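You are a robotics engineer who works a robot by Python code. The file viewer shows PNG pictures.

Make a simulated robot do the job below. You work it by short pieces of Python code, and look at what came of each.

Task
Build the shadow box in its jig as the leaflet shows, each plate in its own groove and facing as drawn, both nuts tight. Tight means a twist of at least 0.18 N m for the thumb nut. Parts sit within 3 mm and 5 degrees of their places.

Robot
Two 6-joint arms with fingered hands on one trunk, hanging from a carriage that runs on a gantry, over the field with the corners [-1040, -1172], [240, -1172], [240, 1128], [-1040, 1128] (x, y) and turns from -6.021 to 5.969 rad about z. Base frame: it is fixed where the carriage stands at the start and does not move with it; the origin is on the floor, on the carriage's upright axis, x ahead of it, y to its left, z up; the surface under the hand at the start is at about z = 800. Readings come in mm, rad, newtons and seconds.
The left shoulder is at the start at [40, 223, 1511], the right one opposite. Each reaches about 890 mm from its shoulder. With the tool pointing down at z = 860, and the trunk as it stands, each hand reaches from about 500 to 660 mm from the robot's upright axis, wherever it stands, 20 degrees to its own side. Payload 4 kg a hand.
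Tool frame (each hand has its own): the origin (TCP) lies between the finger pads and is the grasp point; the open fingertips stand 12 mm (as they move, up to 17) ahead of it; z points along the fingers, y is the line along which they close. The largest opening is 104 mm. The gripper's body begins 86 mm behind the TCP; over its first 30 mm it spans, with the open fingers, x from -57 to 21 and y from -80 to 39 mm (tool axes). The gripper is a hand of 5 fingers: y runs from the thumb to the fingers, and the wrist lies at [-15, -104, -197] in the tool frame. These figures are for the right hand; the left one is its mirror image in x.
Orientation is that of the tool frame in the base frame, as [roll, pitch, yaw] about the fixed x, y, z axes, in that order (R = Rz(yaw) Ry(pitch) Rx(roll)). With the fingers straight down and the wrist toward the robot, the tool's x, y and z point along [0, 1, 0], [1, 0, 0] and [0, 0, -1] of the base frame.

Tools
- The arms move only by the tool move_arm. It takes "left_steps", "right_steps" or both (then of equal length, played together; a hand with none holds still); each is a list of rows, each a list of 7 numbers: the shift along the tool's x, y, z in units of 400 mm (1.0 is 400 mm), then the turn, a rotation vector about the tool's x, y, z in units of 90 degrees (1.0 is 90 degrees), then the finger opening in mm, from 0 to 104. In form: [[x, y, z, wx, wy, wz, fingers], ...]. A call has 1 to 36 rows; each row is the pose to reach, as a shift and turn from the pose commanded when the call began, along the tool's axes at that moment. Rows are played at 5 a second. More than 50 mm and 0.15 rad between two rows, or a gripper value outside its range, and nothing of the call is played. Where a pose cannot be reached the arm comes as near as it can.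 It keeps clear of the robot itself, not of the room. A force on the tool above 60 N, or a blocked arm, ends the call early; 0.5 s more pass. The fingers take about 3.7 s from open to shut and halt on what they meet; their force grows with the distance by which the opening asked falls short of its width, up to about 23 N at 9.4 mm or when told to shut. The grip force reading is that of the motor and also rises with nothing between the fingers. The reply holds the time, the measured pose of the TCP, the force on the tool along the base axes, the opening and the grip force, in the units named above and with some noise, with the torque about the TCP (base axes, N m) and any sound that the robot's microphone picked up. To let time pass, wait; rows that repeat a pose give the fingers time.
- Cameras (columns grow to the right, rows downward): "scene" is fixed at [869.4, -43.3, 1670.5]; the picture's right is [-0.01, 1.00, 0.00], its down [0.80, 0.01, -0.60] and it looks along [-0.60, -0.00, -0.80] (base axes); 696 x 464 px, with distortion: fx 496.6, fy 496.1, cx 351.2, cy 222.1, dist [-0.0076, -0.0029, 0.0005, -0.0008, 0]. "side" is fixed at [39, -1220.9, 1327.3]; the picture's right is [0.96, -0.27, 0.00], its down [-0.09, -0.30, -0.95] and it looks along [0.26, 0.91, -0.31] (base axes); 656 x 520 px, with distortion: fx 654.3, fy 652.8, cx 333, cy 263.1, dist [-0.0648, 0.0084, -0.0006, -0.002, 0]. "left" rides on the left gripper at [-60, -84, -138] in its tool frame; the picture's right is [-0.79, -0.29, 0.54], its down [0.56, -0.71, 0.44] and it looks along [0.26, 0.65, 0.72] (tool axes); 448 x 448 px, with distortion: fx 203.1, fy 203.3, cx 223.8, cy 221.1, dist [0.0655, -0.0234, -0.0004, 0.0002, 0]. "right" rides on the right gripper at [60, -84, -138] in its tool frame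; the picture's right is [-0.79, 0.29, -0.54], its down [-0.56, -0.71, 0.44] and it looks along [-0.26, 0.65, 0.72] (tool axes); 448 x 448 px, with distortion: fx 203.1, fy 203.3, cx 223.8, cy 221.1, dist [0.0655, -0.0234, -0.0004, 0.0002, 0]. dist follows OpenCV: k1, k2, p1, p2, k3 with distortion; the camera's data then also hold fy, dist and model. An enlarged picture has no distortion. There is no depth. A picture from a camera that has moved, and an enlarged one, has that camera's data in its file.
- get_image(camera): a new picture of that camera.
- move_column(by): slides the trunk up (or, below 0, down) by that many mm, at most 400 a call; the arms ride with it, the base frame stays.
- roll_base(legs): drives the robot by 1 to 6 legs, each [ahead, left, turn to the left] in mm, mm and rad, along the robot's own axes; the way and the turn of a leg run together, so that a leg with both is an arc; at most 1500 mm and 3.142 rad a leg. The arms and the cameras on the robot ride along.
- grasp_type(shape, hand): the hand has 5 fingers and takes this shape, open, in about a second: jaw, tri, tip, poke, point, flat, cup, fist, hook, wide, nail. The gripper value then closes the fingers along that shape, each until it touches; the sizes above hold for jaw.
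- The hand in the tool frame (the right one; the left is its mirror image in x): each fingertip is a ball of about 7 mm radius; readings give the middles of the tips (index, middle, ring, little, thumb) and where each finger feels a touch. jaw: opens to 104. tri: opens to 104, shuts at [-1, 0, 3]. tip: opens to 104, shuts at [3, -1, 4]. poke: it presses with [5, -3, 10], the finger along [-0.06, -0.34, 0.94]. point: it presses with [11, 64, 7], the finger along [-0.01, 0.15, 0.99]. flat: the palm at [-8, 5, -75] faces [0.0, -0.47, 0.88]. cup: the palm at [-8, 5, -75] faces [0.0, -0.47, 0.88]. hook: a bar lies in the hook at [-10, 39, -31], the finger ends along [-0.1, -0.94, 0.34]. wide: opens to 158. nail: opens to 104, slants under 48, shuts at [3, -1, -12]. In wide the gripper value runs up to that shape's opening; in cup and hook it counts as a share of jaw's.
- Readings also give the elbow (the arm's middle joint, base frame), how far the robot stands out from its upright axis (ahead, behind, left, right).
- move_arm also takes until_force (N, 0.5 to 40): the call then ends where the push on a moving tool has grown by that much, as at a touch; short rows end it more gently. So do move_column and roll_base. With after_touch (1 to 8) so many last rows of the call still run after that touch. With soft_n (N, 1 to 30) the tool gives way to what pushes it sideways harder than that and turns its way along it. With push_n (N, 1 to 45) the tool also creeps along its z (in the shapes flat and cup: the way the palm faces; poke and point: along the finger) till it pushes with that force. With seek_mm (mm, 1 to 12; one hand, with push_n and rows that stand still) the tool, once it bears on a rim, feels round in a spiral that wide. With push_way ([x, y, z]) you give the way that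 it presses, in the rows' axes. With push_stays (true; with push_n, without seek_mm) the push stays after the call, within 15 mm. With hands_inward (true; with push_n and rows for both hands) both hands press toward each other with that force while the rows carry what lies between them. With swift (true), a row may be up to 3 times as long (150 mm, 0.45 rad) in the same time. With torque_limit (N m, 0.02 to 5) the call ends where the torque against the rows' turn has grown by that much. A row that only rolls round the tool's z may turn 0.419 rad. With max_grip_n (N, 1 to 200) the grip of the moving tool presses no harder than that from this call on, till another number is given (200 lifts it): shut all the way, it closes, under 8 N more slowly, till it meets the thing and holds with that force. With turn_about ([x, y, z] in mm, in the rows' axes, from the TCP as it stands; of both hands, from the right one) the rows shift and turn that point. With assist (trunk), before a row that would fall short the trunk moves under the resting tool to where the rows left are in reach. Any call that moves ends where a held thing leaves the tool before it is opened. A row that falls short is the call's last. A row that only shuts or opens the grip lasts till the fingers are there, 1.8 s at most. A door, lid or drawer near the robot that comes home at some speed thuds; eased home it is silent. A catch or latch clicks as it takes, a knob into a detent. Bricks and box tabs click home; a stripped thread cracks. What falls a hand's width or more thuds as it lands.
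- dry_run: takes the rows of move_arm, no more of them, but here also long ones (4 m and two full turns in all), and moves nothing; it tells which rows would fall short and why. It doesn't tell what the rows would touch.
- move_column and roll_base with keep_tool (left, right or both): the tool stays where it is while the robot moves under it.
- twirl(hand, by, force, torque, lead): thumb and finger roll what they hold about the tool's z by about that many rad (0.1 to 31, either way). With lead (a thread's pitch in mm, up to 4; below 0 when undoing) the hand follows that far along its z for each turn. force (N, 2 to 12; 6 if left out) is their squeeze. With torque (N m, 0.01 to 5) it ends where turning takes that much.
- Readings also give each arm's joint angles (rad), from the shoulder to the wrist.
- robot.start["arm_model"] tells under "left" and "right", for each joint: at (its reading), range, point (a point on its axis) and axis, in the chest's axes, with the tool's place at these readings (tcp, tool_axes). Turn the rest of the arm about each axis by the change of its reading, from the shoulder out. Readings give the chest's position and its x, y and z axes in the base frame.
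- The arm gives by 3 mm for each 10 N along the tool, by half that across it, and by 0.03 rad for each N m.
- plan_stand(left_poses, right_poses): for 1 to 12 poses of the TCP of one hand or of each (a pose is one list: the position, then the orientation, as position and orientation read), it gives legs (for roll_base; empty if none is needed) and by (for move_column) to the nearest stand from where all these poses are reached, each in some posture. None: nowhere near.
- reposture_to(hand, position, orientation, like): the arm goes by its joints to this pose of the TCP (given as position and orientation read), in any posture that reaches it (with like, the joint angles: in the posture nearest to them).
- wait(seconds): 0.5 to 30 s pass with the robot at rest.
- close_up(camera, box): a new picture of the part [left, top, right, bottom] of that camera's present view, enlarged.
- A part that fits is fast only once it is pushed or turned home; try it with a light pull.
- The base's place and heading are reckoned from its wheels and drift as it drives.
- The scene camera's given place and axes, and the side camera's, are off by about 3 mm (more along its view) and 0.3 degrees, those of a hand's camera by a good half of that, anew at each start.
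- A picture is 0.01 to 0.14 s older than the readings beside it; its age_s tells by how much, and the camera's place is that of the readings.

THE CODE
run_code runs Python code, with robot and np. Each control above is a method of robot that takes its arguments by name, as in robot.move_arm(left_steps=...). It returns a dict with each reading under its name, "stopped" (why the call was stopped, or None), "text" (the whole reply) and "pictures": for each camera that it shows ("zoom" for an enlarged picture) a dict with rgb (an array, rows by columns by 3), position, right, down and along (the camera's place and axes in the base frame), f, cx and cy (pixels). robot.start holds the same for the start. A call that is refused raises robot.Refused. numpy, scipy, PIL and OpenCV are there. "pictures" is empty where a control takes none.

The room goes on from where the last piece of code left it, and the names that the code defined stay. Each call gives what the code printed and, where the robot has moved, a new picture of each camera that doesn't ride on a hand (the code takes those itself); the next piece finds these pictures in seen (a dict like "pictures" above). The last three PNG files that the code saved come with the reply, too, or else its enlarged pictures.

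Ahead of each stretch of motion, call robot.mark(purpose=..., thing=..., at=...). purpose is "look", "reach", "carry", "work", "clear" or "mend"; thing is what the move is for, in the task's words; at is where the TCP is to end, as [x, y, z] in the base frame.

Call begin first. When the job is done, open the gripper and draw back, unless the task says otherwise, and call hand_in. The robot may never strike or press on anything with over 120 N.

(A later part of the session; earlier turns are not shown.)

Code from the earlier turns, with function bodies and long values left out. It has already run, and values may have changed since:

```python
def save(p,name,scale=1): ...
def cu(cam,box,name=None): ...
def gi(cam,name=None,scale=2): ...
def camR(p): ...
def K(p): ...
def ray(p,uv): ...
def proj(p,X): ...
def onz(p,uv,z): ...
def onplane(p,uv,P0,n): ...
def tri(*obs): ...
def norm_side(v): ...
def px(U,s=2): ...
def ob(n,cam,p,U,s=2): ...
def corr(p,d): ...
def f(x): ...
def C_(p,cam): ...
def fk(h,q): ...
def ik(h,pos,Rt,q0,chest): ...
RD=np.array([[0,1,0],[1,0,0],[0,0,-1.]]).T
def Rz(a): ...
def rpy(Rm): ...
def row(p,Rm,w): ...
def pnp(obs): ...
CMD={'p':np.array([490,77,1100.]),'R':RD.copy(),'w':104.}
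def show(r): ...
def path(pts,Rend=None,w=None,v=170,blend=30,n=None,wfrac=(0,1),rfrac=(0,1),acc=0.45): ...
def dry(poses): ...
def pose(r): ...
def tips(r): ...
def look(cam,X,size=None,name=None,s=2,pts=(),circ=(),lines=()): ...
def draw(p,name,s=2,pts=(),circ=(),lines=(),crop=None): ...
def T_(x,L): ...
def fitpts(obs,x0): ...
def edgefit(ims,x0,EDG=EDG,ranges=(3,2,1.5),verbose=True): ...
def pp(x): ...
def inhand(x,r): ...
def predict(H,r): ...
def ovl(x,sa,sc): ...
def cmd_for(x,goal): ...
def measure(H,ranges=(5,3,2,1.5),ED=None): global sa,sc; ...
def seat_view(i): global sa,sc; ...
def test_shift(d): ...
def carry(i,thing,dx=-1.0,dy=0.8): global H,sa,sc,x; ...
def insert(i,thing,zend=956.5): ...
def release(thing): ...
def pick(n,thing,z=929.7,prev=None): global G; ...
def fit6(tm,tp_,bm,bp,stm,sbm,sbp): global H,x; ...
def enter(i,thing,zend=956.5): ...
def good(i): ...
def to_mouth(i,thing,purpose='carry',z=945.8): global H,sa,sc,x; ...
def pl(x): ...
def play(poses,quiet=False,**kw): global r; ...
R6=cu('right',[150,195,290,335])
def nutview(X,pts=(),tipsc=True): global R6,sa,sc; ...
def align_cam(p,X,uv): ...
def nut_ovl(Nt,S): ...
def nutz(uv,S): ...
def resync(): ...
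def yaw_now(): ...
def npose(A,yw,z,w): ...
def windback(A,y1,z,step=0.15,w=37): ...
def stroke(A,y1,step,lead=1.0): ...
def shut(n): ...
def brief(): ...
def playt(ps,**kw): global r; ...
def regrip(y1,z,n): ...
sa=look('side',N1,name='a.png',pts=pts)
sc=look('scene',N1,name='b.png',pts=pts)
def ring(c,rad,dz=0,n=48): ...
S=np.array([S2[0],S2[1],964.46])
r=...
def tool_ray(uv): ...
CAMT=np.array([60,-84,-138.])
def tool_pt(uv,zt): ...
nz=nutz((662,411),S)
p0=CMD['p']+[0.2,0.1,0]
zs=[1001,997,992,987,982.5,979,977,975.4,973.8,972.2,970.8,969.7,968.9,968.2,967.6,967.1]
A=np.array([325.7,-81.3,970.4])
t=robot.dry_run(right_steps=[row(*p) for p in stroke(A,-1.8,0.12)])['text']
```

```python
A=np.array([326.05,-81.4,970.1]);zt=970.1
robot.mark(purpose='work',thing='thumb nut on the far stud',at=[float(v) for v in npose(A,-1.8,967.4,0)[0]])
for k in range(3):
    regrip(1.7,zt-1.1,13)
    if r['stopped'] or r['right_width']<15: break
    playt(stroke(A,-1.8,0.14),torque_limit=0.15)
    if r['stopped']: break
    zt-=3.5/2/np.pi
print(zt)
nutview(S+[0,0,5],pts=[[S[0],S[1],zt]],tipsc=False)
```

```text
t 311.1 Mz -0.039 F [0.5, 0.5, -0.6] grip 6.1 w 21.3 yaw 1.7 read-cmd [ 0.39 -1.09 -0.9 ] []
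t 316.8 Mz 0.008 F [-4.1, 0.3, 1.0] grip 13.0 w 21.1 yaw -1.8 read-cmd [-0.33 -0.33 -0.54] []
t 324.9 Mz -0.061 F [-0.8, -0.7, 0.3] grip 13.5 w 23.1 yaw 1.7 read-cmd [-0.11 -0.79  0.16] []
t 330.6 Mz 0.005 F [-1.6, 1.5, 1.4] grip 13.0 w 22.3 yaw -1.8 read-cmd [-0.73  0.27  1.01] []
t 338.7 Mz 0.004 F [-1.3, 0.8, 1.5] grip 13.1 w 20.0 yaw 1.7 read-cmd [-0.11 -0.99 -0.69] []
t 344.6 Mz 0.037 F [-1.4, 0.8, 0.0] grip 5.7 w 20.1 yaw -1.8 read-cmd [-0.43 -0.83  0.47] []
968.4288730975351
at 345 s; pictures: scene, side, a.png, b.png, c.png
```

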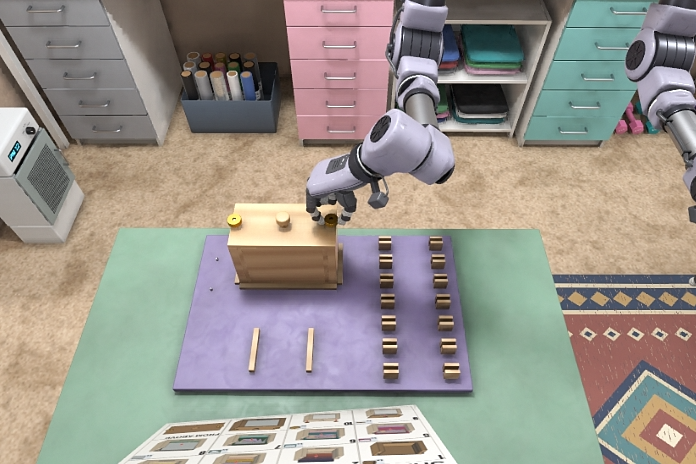

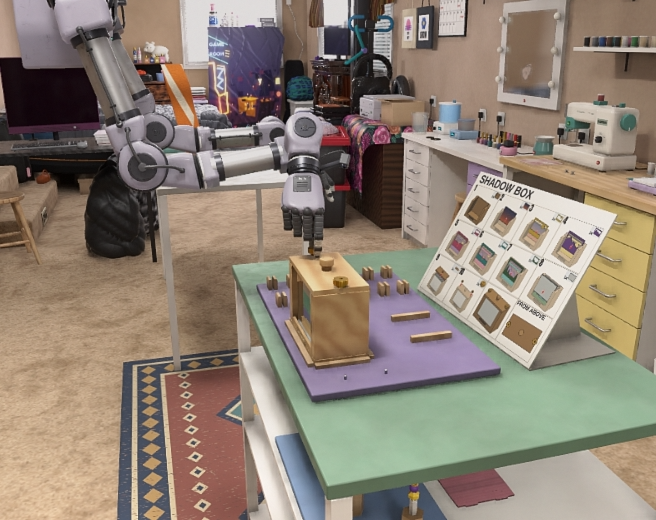

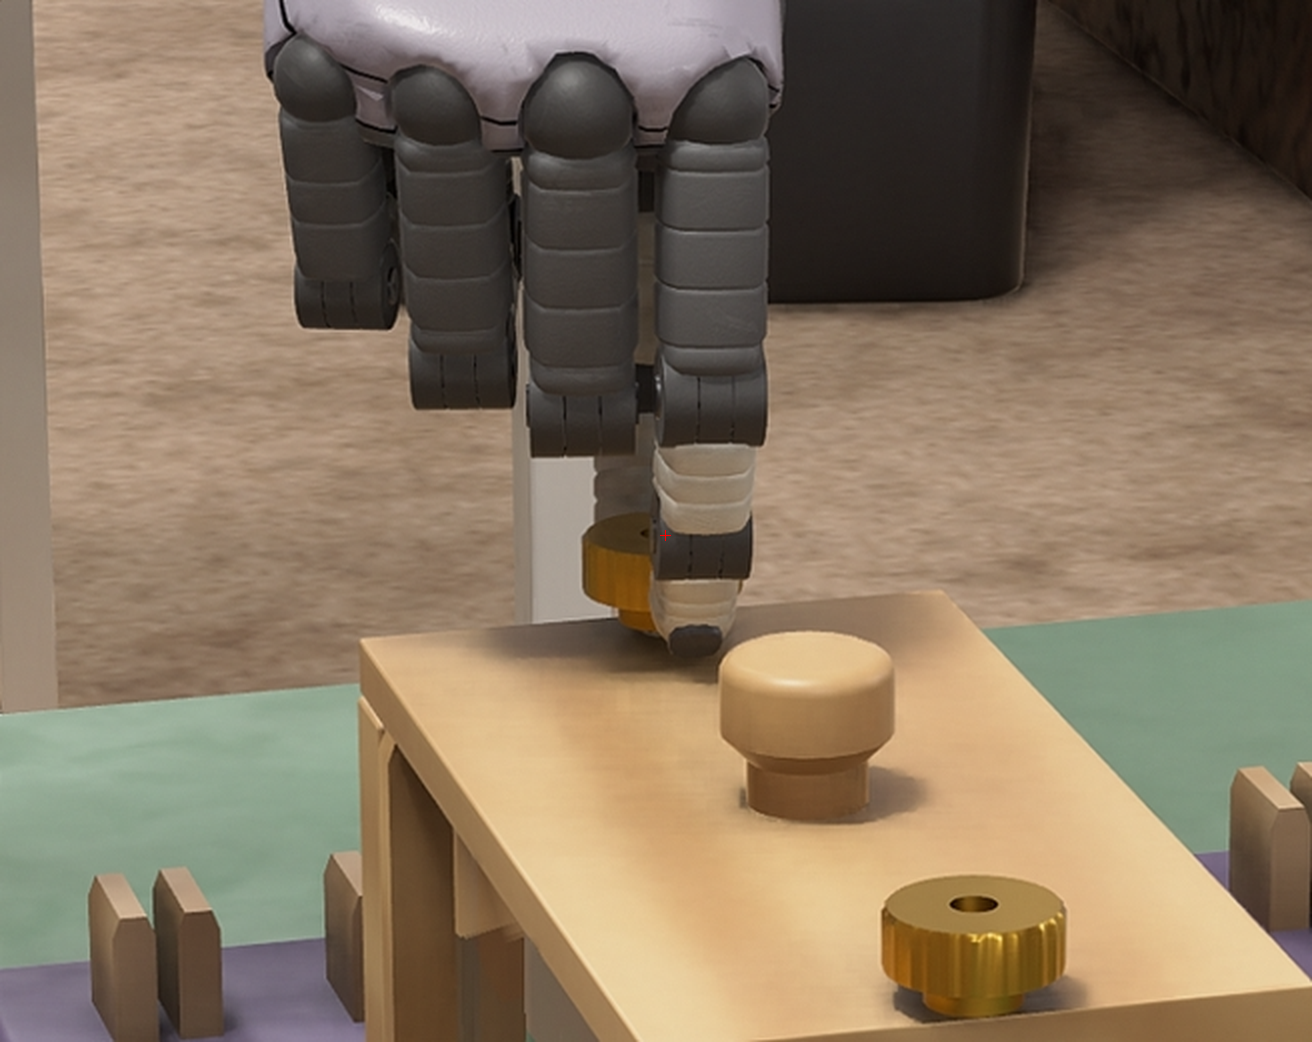

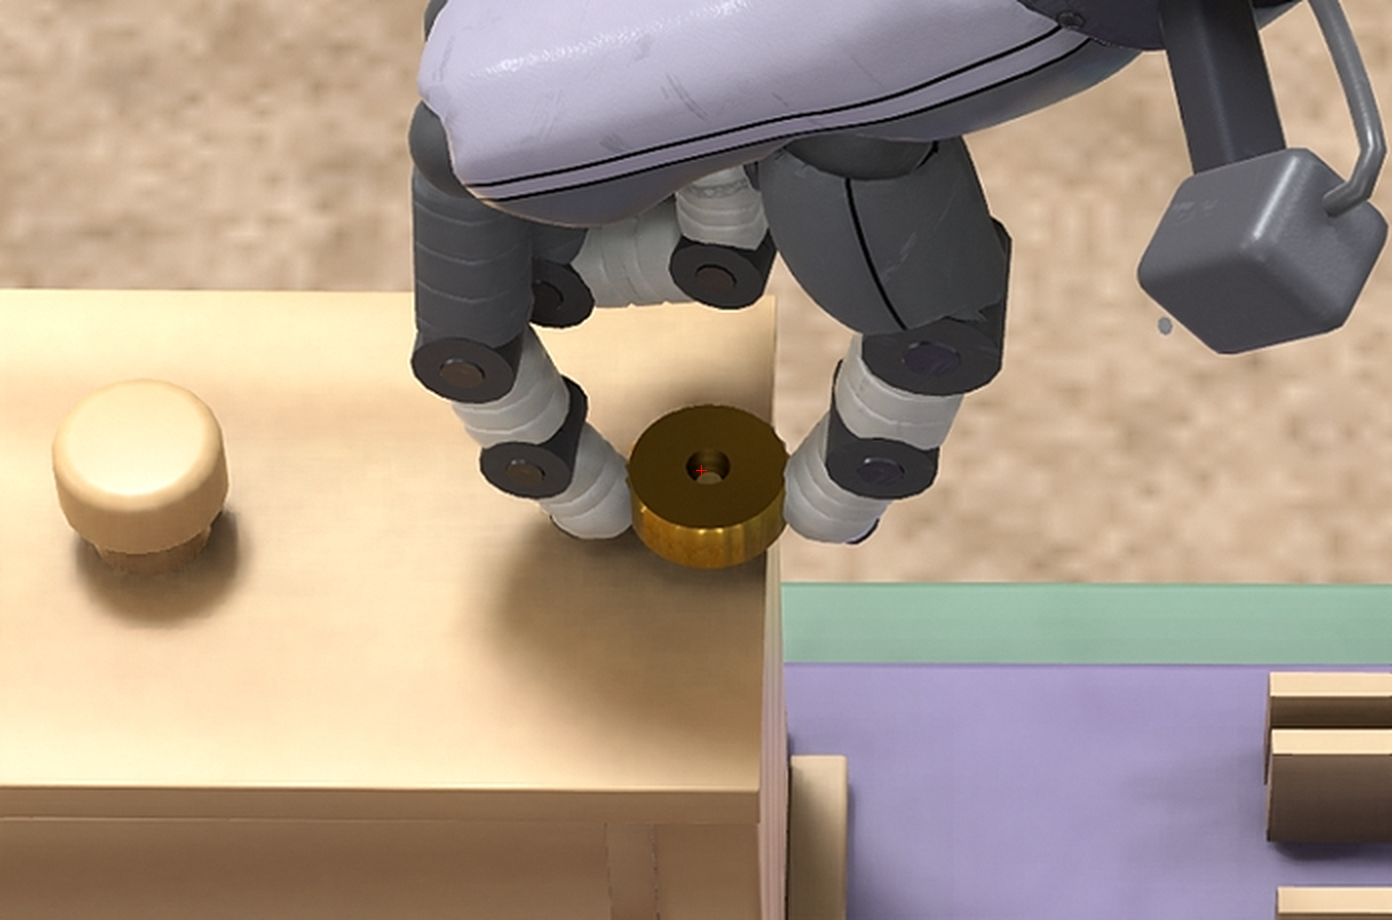

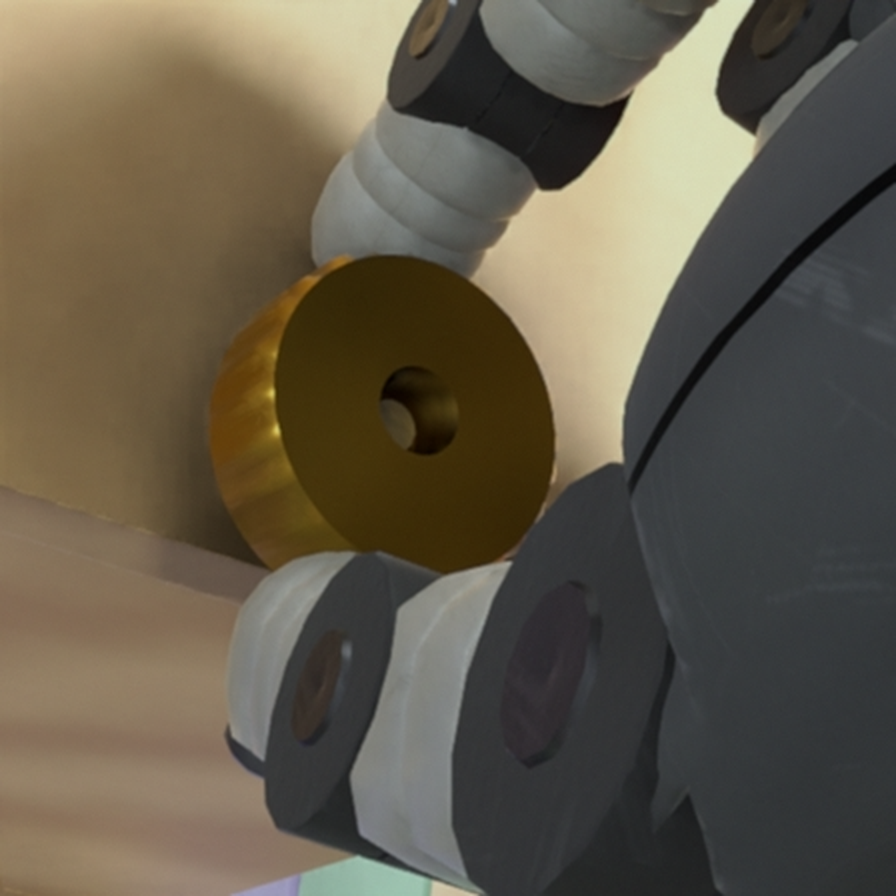

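```python
A=np.array([325.75,-81.0,968.4])
robot.mark(purpose='work',thing='thumb nut on the far stud',at=[float(v) for v in npose(A,-1.85,965.7,0)[0]])
for k in range(3):
    regrip(1.78,zt-1.0,15)
    if r['stopped'] or r['right_width']<15: break
    playt(stroke(A,-1.85,0.14),torque_limit=0.15)
    if r['stopped']: break
    zt-=3.63/2/np.pi
print(zt)
nutview(S+[0,0,5],pts=[[S[0],S[1],zt]],tipsc=False)
```

```text
t 352.7 Mz -0.007 F [-1.3, 0.2, 0.7] grip 6.7 w 21.8 yaw 1.78 read-cmd [-1.3  -1.52  0.37] []
t 358.6 Mz -0.008 F [1.6, -0.6, -0.7] grip 8.7 w 21.4 yaw -1.85 read-cmd [ 0.18 -2.29 -0.95] []
t 366.9 Mz -0.027 F [-1.3, 0.4, -0.2] grip 6.8 w 23.5 yaw 1.78 read-cmd [-1.7  -0.72  0.05] []
t 372.7 Mz 0.029 F [0.1, 0.3, 0.6] grip 14.4 w 19.5 yaw -1.85 read-cmd [-0.52 -0.49 -0.27] []
t 380.8 Mz 0.005 F [-1.4, 0.9, 0.2] grip 15.0 w 19.9 yaw 1.78 read-cmd [-0.5  -1.82 -0.47] []
t 386.6 Mz 0.028 F [-0.7, 0.6, 0.6] grip 14.7 w 19.2 yaw -1.85 read-cmd [-0.52 -1.59  1.1 ] []
966.6956757672644
at 387 s; pictures: scene, side, a.png, b.png, c.png
```

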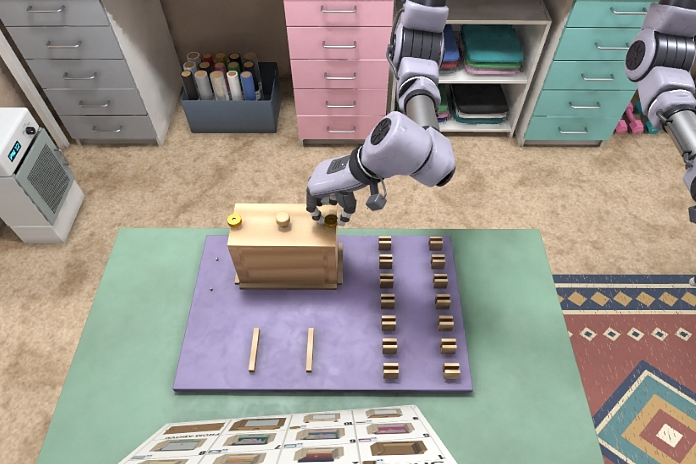

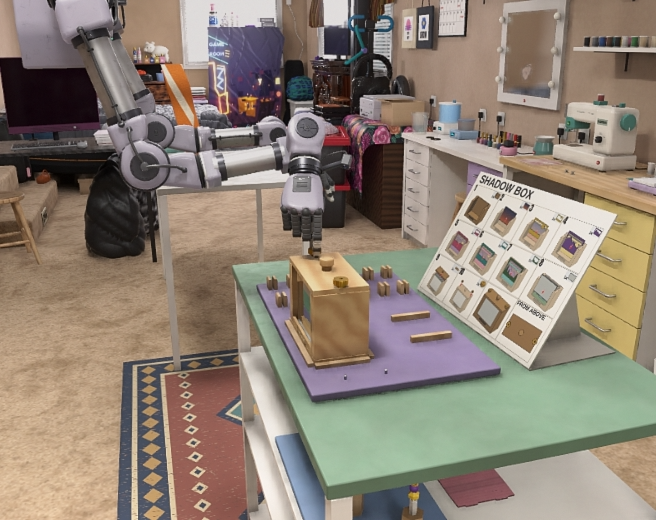

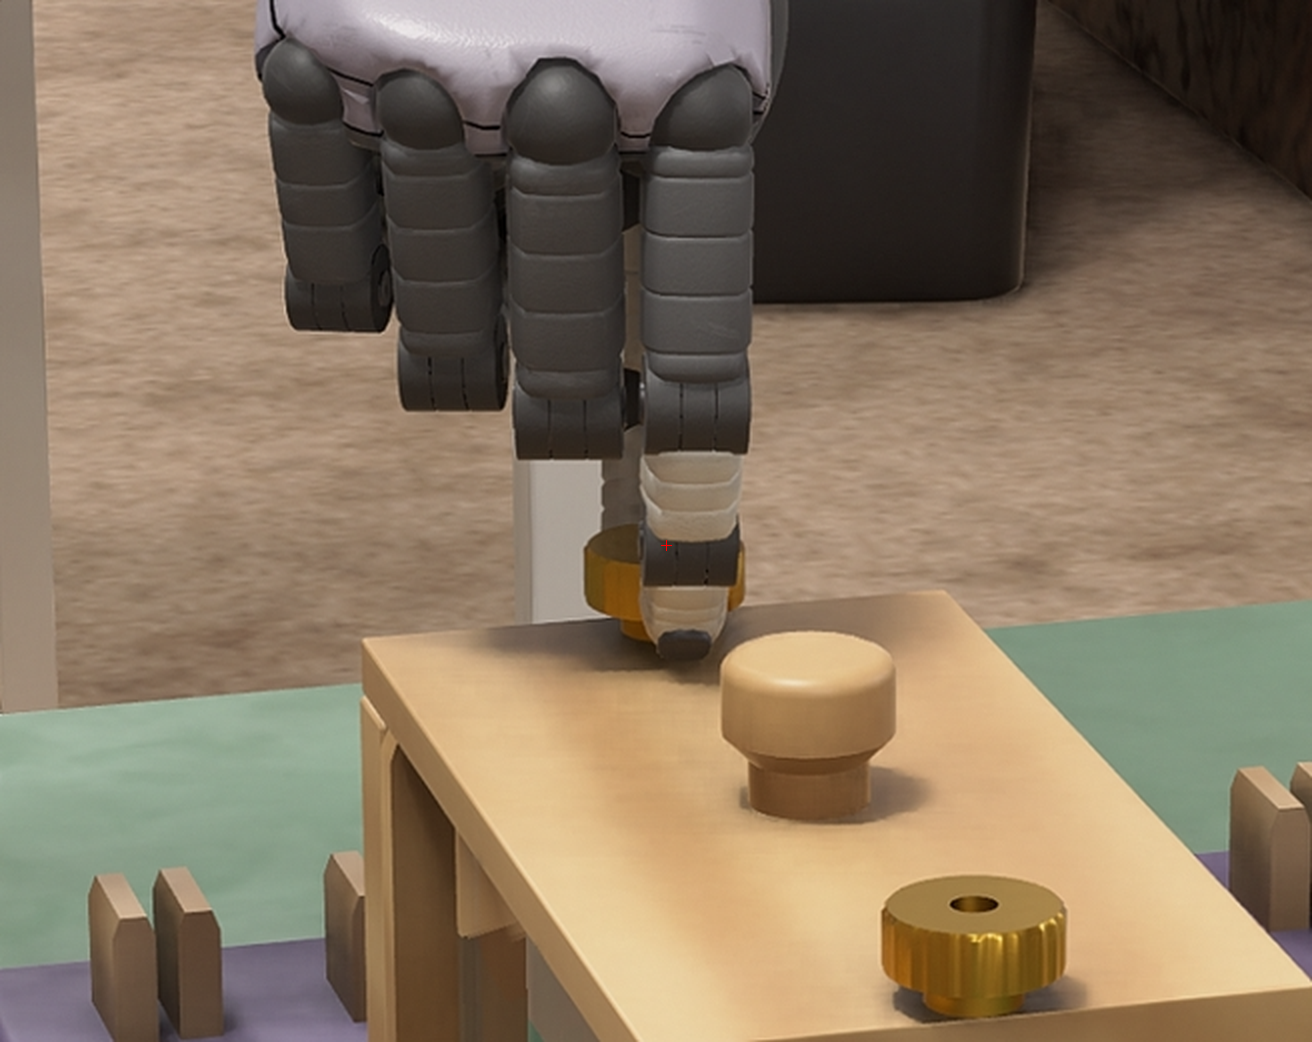

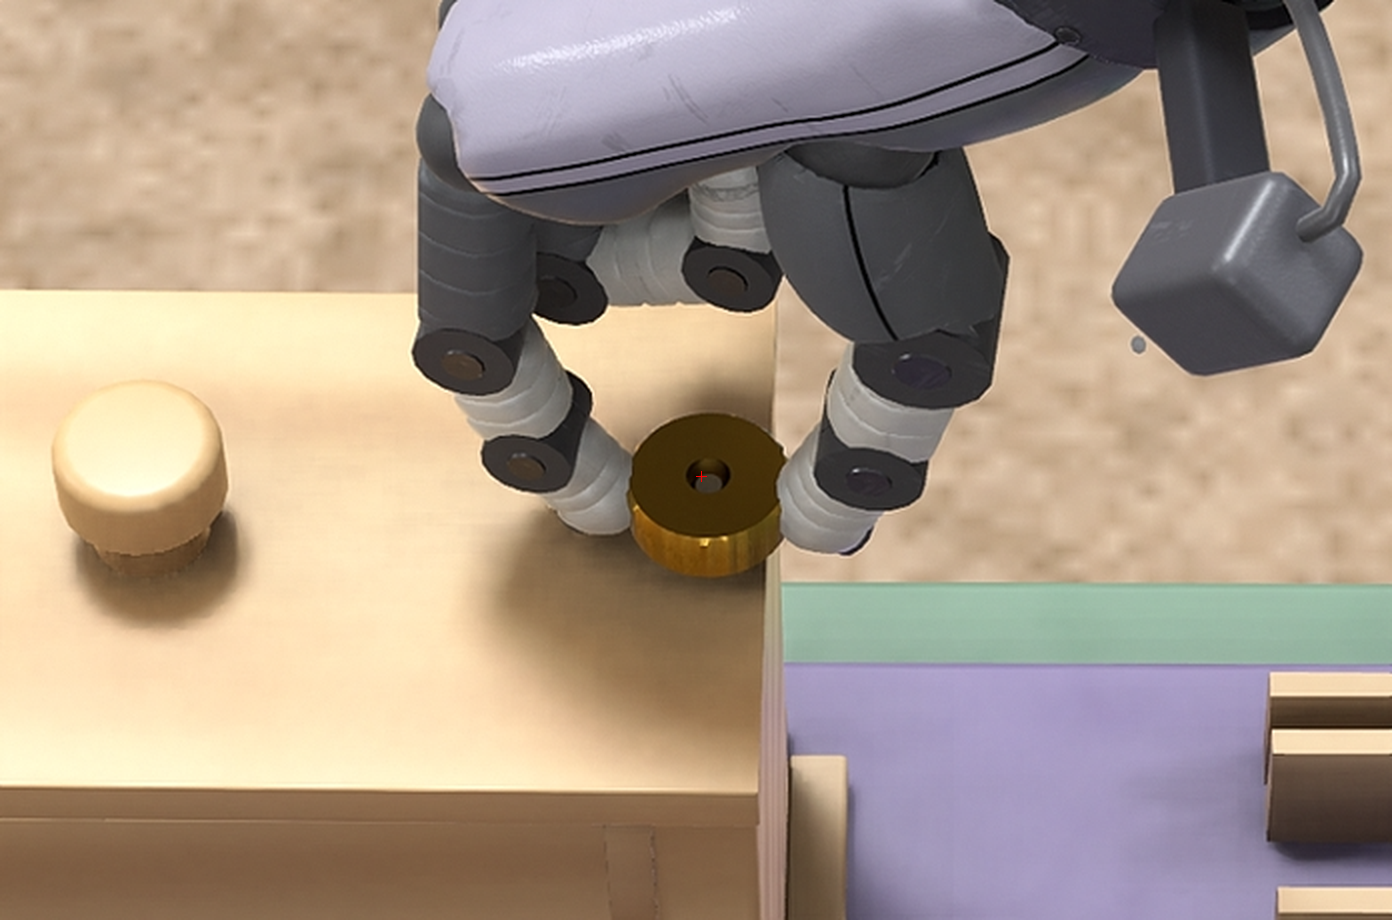

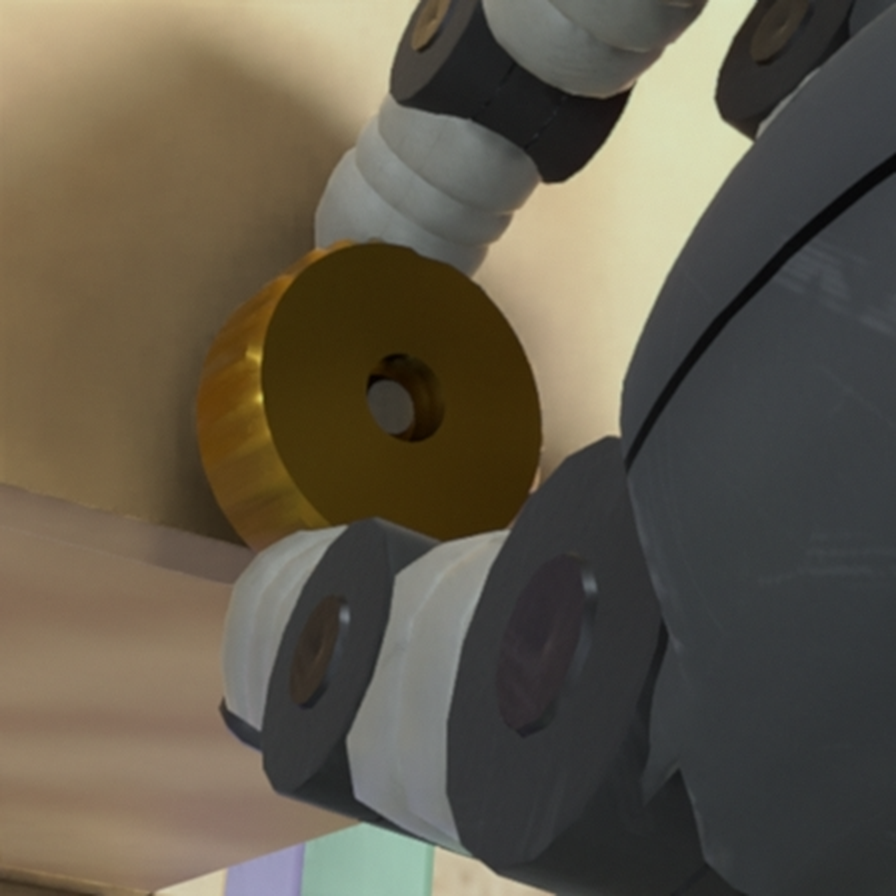

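```python
A=np.array([325.75,-80.9,966.7])
robot.mark(purpose='work',thing='thumb nut on the far stud',at=[float(v) for v in npose(A,-1.4,965.1,0)[0]])
regrip(1.78,965.5,23)
st=np.r_[0.06,np.full(10,0.135),np.linspace(0.125,0.085,5),np.full(20,0.0845)]
ys=1.78-np.cumsum(st);print(len(ys),ys[-1])
if not r['stopped'] and r['right_width']>14:
    playt([npose(A,y,965.5+(y-1.78)/2/np.pi,0) for y in ys],torque_limit=0.22)
print(r['right_moment'],r.get('right_touch'))
nutview(S+[0,0,5],pts=[[S[0],S[1]+1,966.24]],tipsc=False)
```

```text
t 394.7 Mz -0.002 F [-2.2, -1.7, 0.9] grip 22.9 w 17.6 yaw 1.78 read-cmd [-2.2  -2.42 -0.2 ] []
36 -1.844999999999996
t 402.7 Mz 0.159 F [-0.7, 0.0, 0.2] grip 22.6 w 16.4 yaw -1.387 read-cmd [ 1.23 -1.25 -0.19] ['stopped in row 32 (right hand): the torque grew by the amount asked; the commanded pose is now the measured one']
[0.02, -0.03, 0.16] [[5.8, 11.4, 4.0], None, None, None, [-0.2, -13.6, 2.9]]
at 403 s; pictures: scene, side, a.png, b.png, c.png
```

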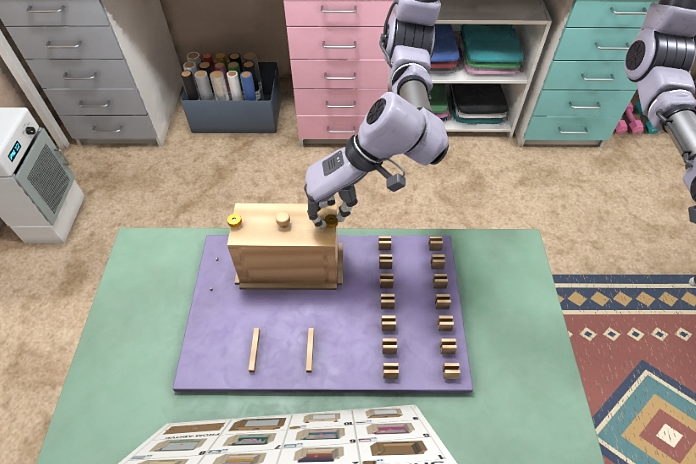

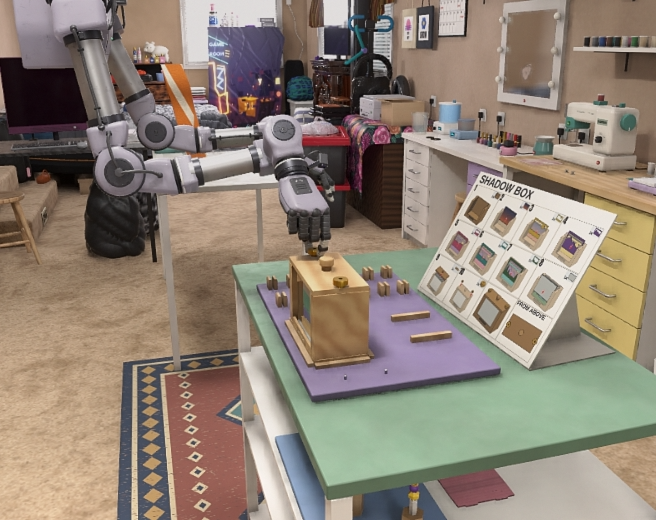

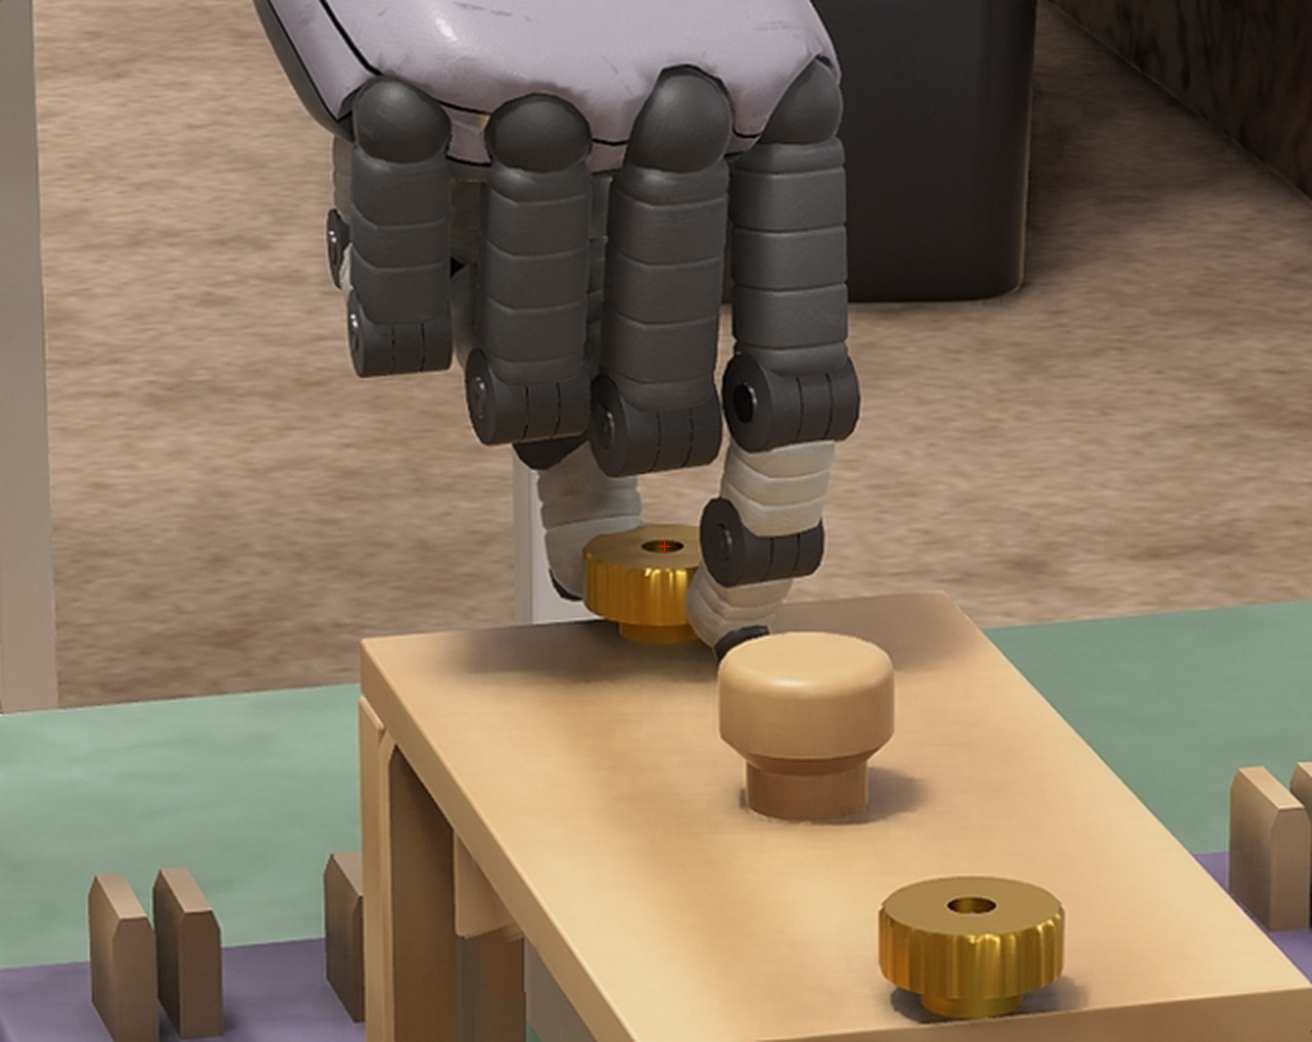

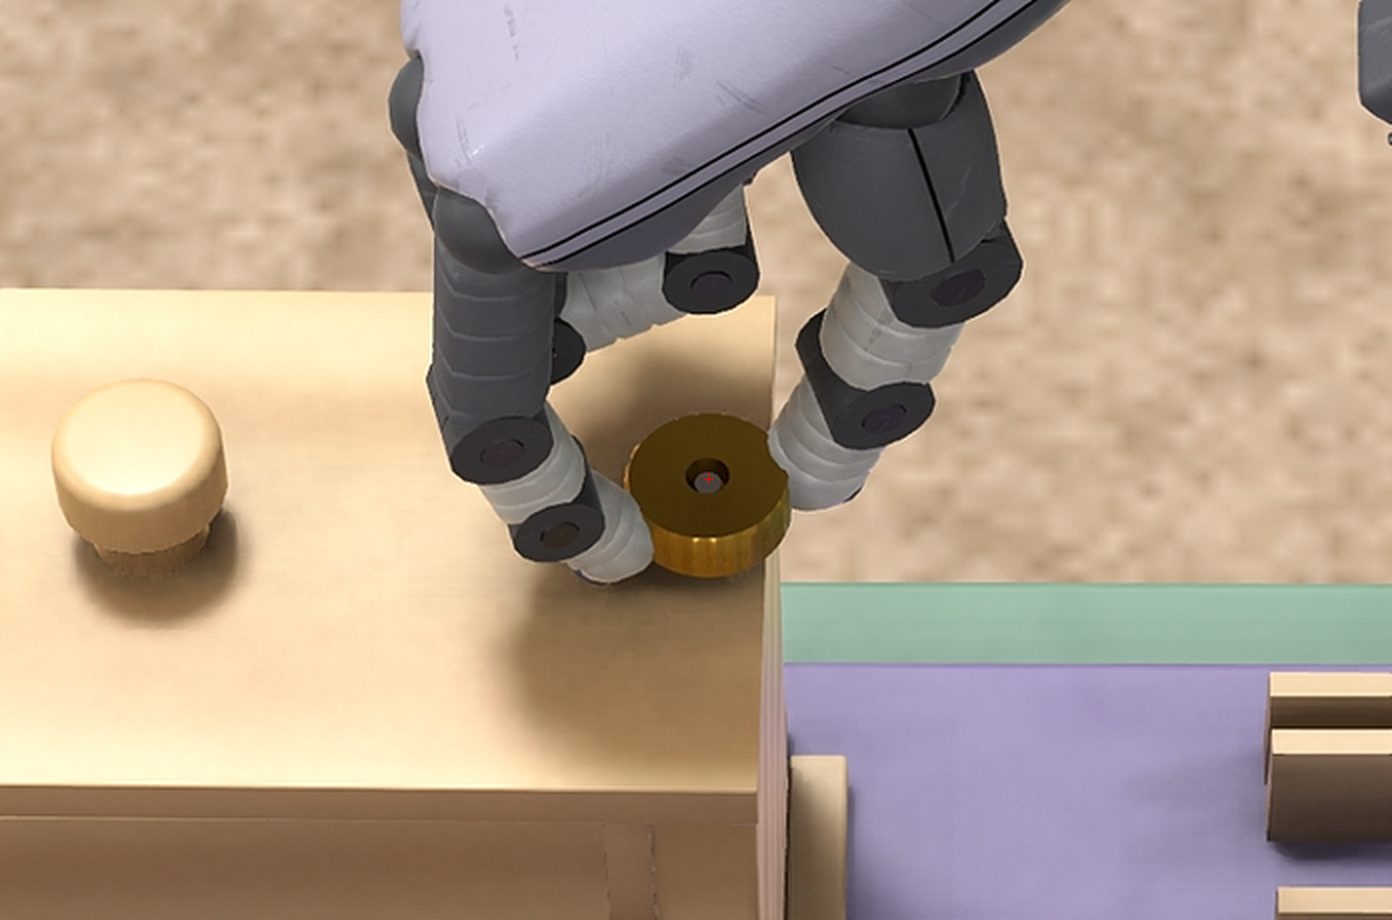

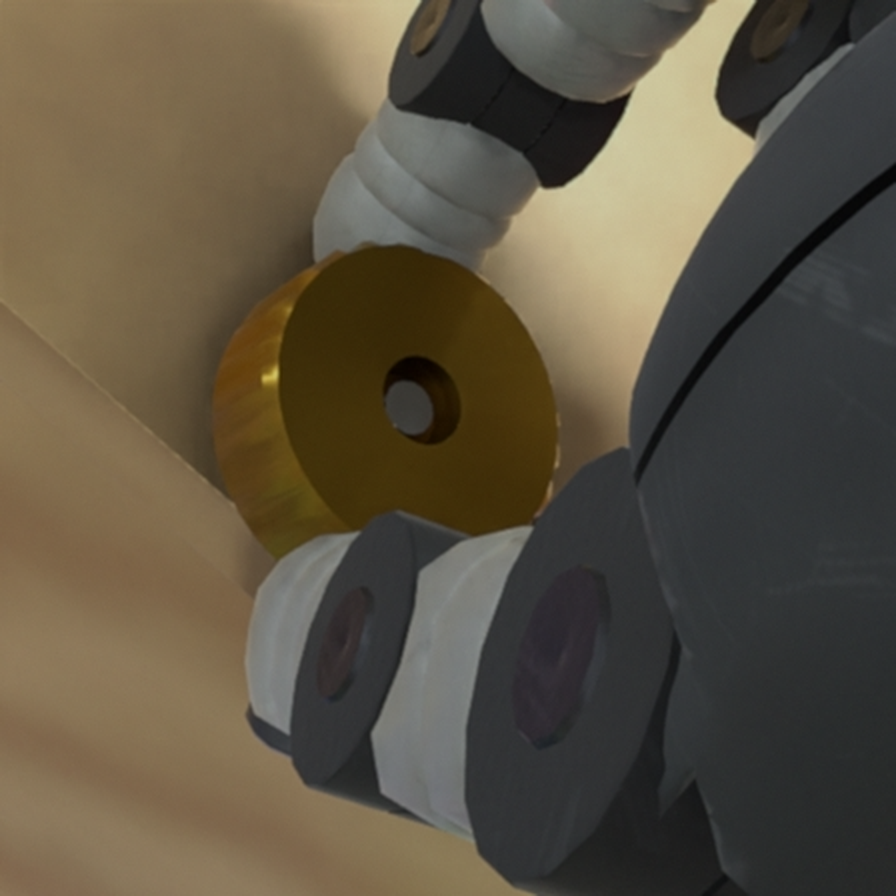

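```python
ps=stroke(A,-1.66,0.025,lead=0);ps+=[ps[-1]]*2;print(len(ps))
playt(ps,torque_limit=0.14)
print(r['text'])
```

```text
14
t 407.9 Mz 0.053 F [3.0, -0.3, 0.0] grip 23.4 w 16.4 yaw -1.66 read-cmd [ 1.12 -0.18  0.31] []
clock: 407.9
left_position: [480.6, 565.1, 911.6]
left_orientation: [3.14, 0.0, 1.572]
left_force: [0.5, -0.7, -0.7]
left_mean force: [0.41, 0.0, -0.24]
left_moment: [0.0, 0.02, 0.0]
left_width: 103.6
left_grip_force: 0.1
left_shape: jaw
left_fingertips: [[-11.2, 58.2, 3.6], [10.8, 59.2, 4.0], [31.2, 58.7, 0.5], [54.2, 54.3, -17.8], [-0.1, -58.6, 2.8]]
left_joint angles: [0.295, -0.122, 0.0, 1.321, -0.14, -0.972, 0.038]
left_elbow: [62.9, 528.3, 1123.9]
right_position: [323.4, -80.1, 965.6]
right_orientation: [3.139, -0.007, -0.086]
right_force: [3.0, -0.3, 0.0]
right_mean force: [3.3, 0.55, -0.02]
right_moment: [-0.05, 0.0, 0.05]
right_width: 16.4
right_grip_force: 23.4
right_shape: tip
right_fingertips: [[6.7, 14.6, 4.7], [-10.3, -2.2, -58.1], [-26.8, -3.9, -65.0], [-43.6, -7.3, -70.1], [3.4, -17.2, 2.9]]
right_touch: [[4.4, 11.5, 4.2], -, -, -, [3.8, -12.2, 3.1]]
right_joint angles: [0.136, 0.136, 0.0, 1.583, -0.522, -1.738, 1.555]
right_elbow: [11.7, 80.8, 1108.6]
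right joints allow a turn about the tool's z of: [0.524, -3.665]
trunk travel left (down, up): [-614.0, 186.0]
robot x, y, heading: [-104.2, 349.2, -0.003]
stands out: [661.0, 94.0, 285.0, 472.0]
chest position: [-104.3, 348.7, 1441.5]
chest axes: [[1.0, 0.0008, 0.0005], [-0.0008, 1.0, 0.0001], [-0.0005, -0.0001, 1.0]]
at 408 s; pictures: scene, side
```

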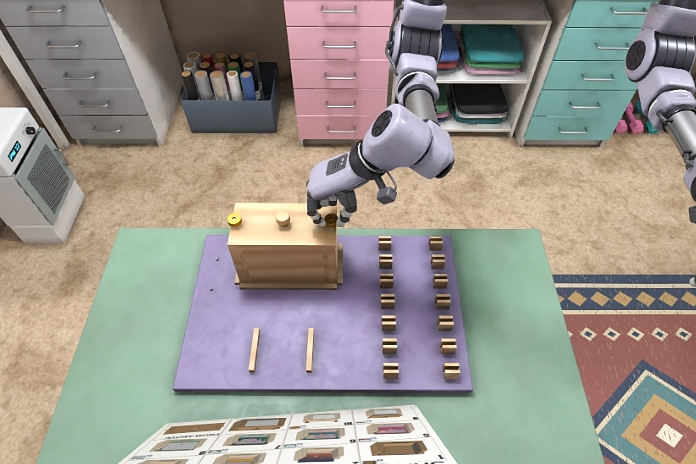

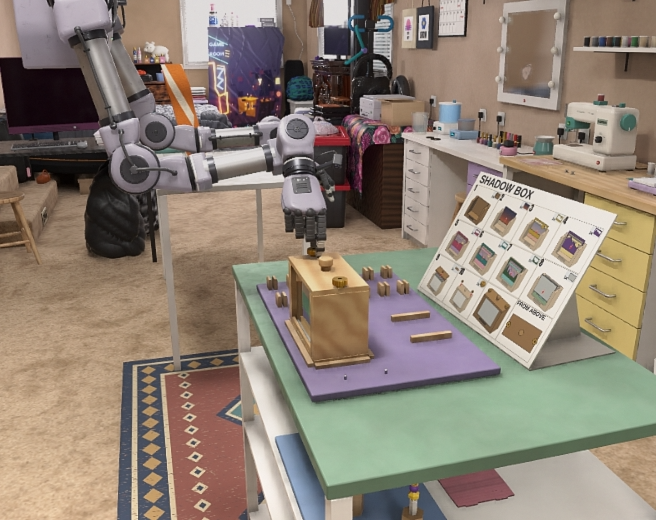

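```python
sa0,sc0,R60=sa,sc,R6
print(r.keys())
nutview(S+[0,0,5],pts=[[S[0],S[1]+1,966.24]],tipsc=False)
```

```text
dict_keys(['stopped', 'text', 'clock', 'left_position', 'left_orientation', 'left_force', 'left_mean force', 'left_moment', 'left_width', 'left_grip_force', 'left_shape', 'left_fingertips', 'left_joint angles', 'left_elbow', 'right_position', 'right_orientation', 'right_force', 'right_mean force', 'right_moment', 'right_width', 'right_grip_force', 'right_shape', 'right_fingertips', 'right_touch', 'right_joint angles', 'right_elbow', "right joints allow a turn about the tool's z of", 'trunk travel left (down, up)', 'robot x, y, heading', 'stands out', 'chest position', 'chest axes', 'pictures'])
at 408 s; pictures: a.png, b.png, c.png
```

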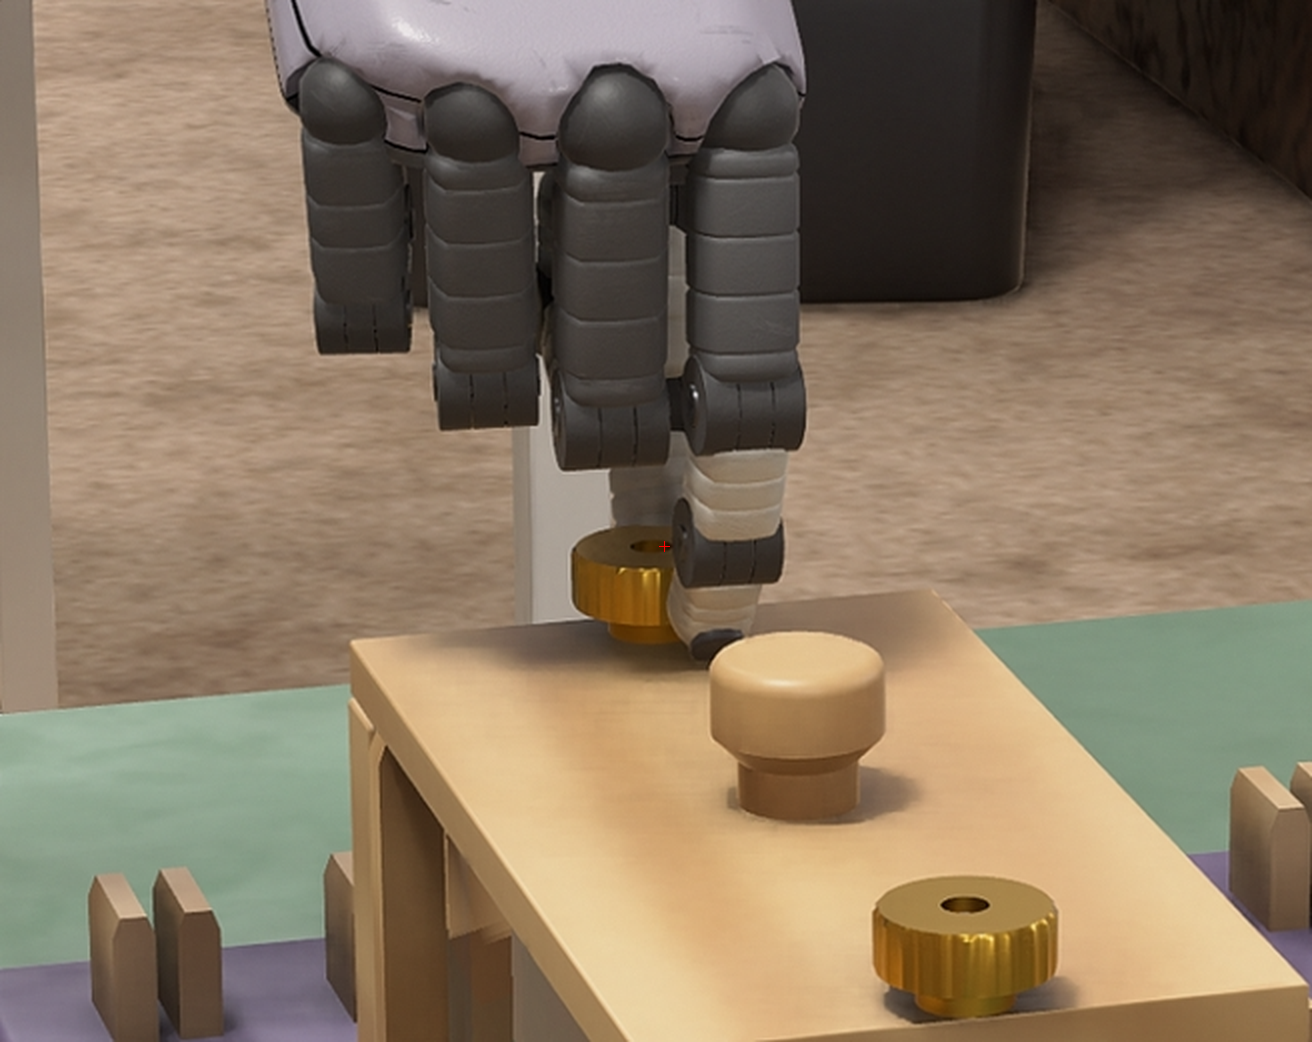

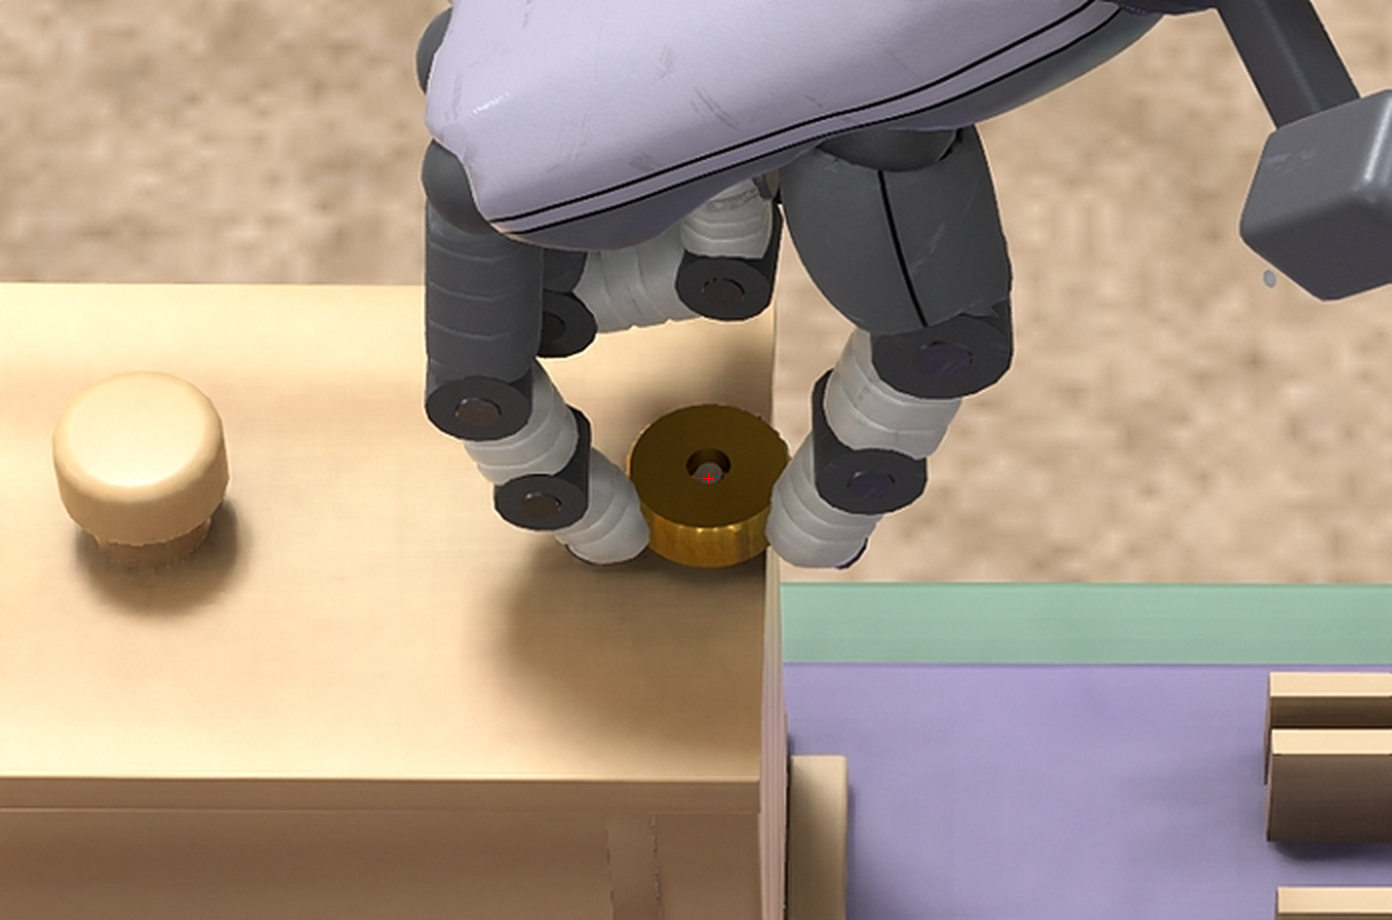

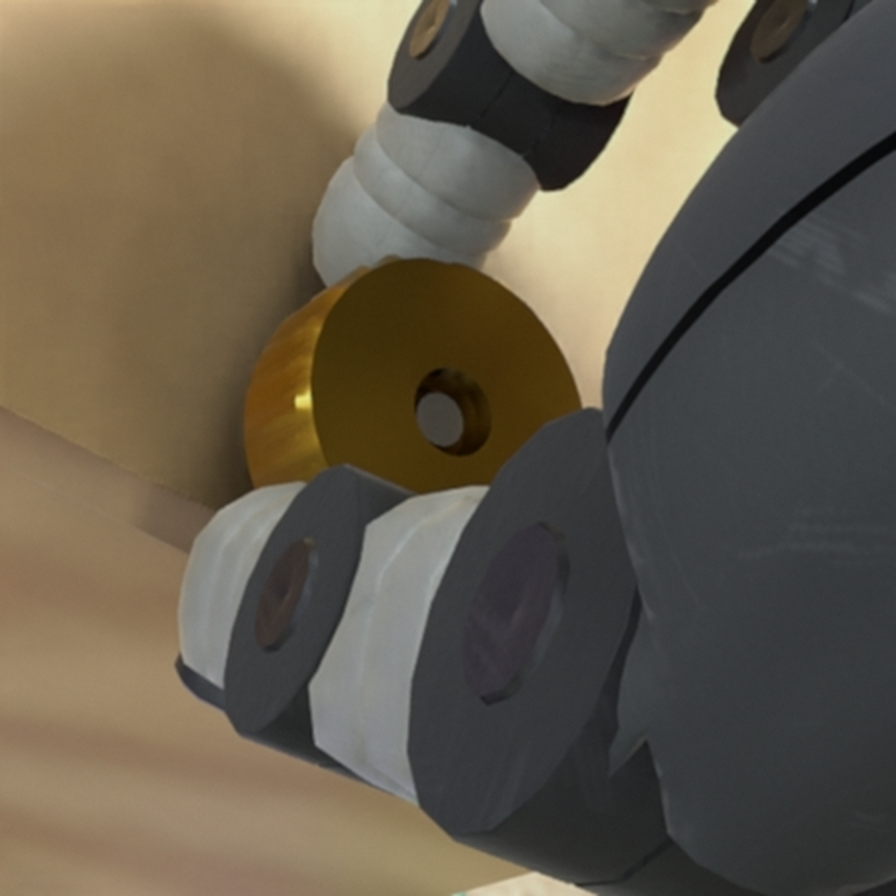

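```python
CMD['p']=CMD['p']+[1.3,0.2,0.0]
A=np.array([325.6,-80.9,966.24])
robot.mark(purpose='mend',thing='thumb nut on the far stud',at=[float(v) for v in npose(A,-0.9,965.0,0)[0]])
playt([(CMD['p'],CMD['R'],31)]+windback(A,-0.9,965.0,w=34))
print(r['right_fingertips'],r['right_orientation'])
nutview(S+[0,0,5],pts=[[S[0],S[1]+1,966.24]],tipsc=False)
```

```text
t 410.8 Mz -0.002 F [-0.5, 0.4, 0.8] grip 0.1 w 35.6 yaw -0.9 read-cmd [-0.43 -1.37  0.5 ] []
[[7.8, 23.3, 4.9], [-9.9, -4.3, -46.4], [-26.3, -6.5, -56.1], [-42.9, -9.1, -62.8], [-0.7, -25.4, 3.7]] [3.135, 0.0, 0.665]
at 411 s; pictures: scene, side, a.png, b.png, c.png
```

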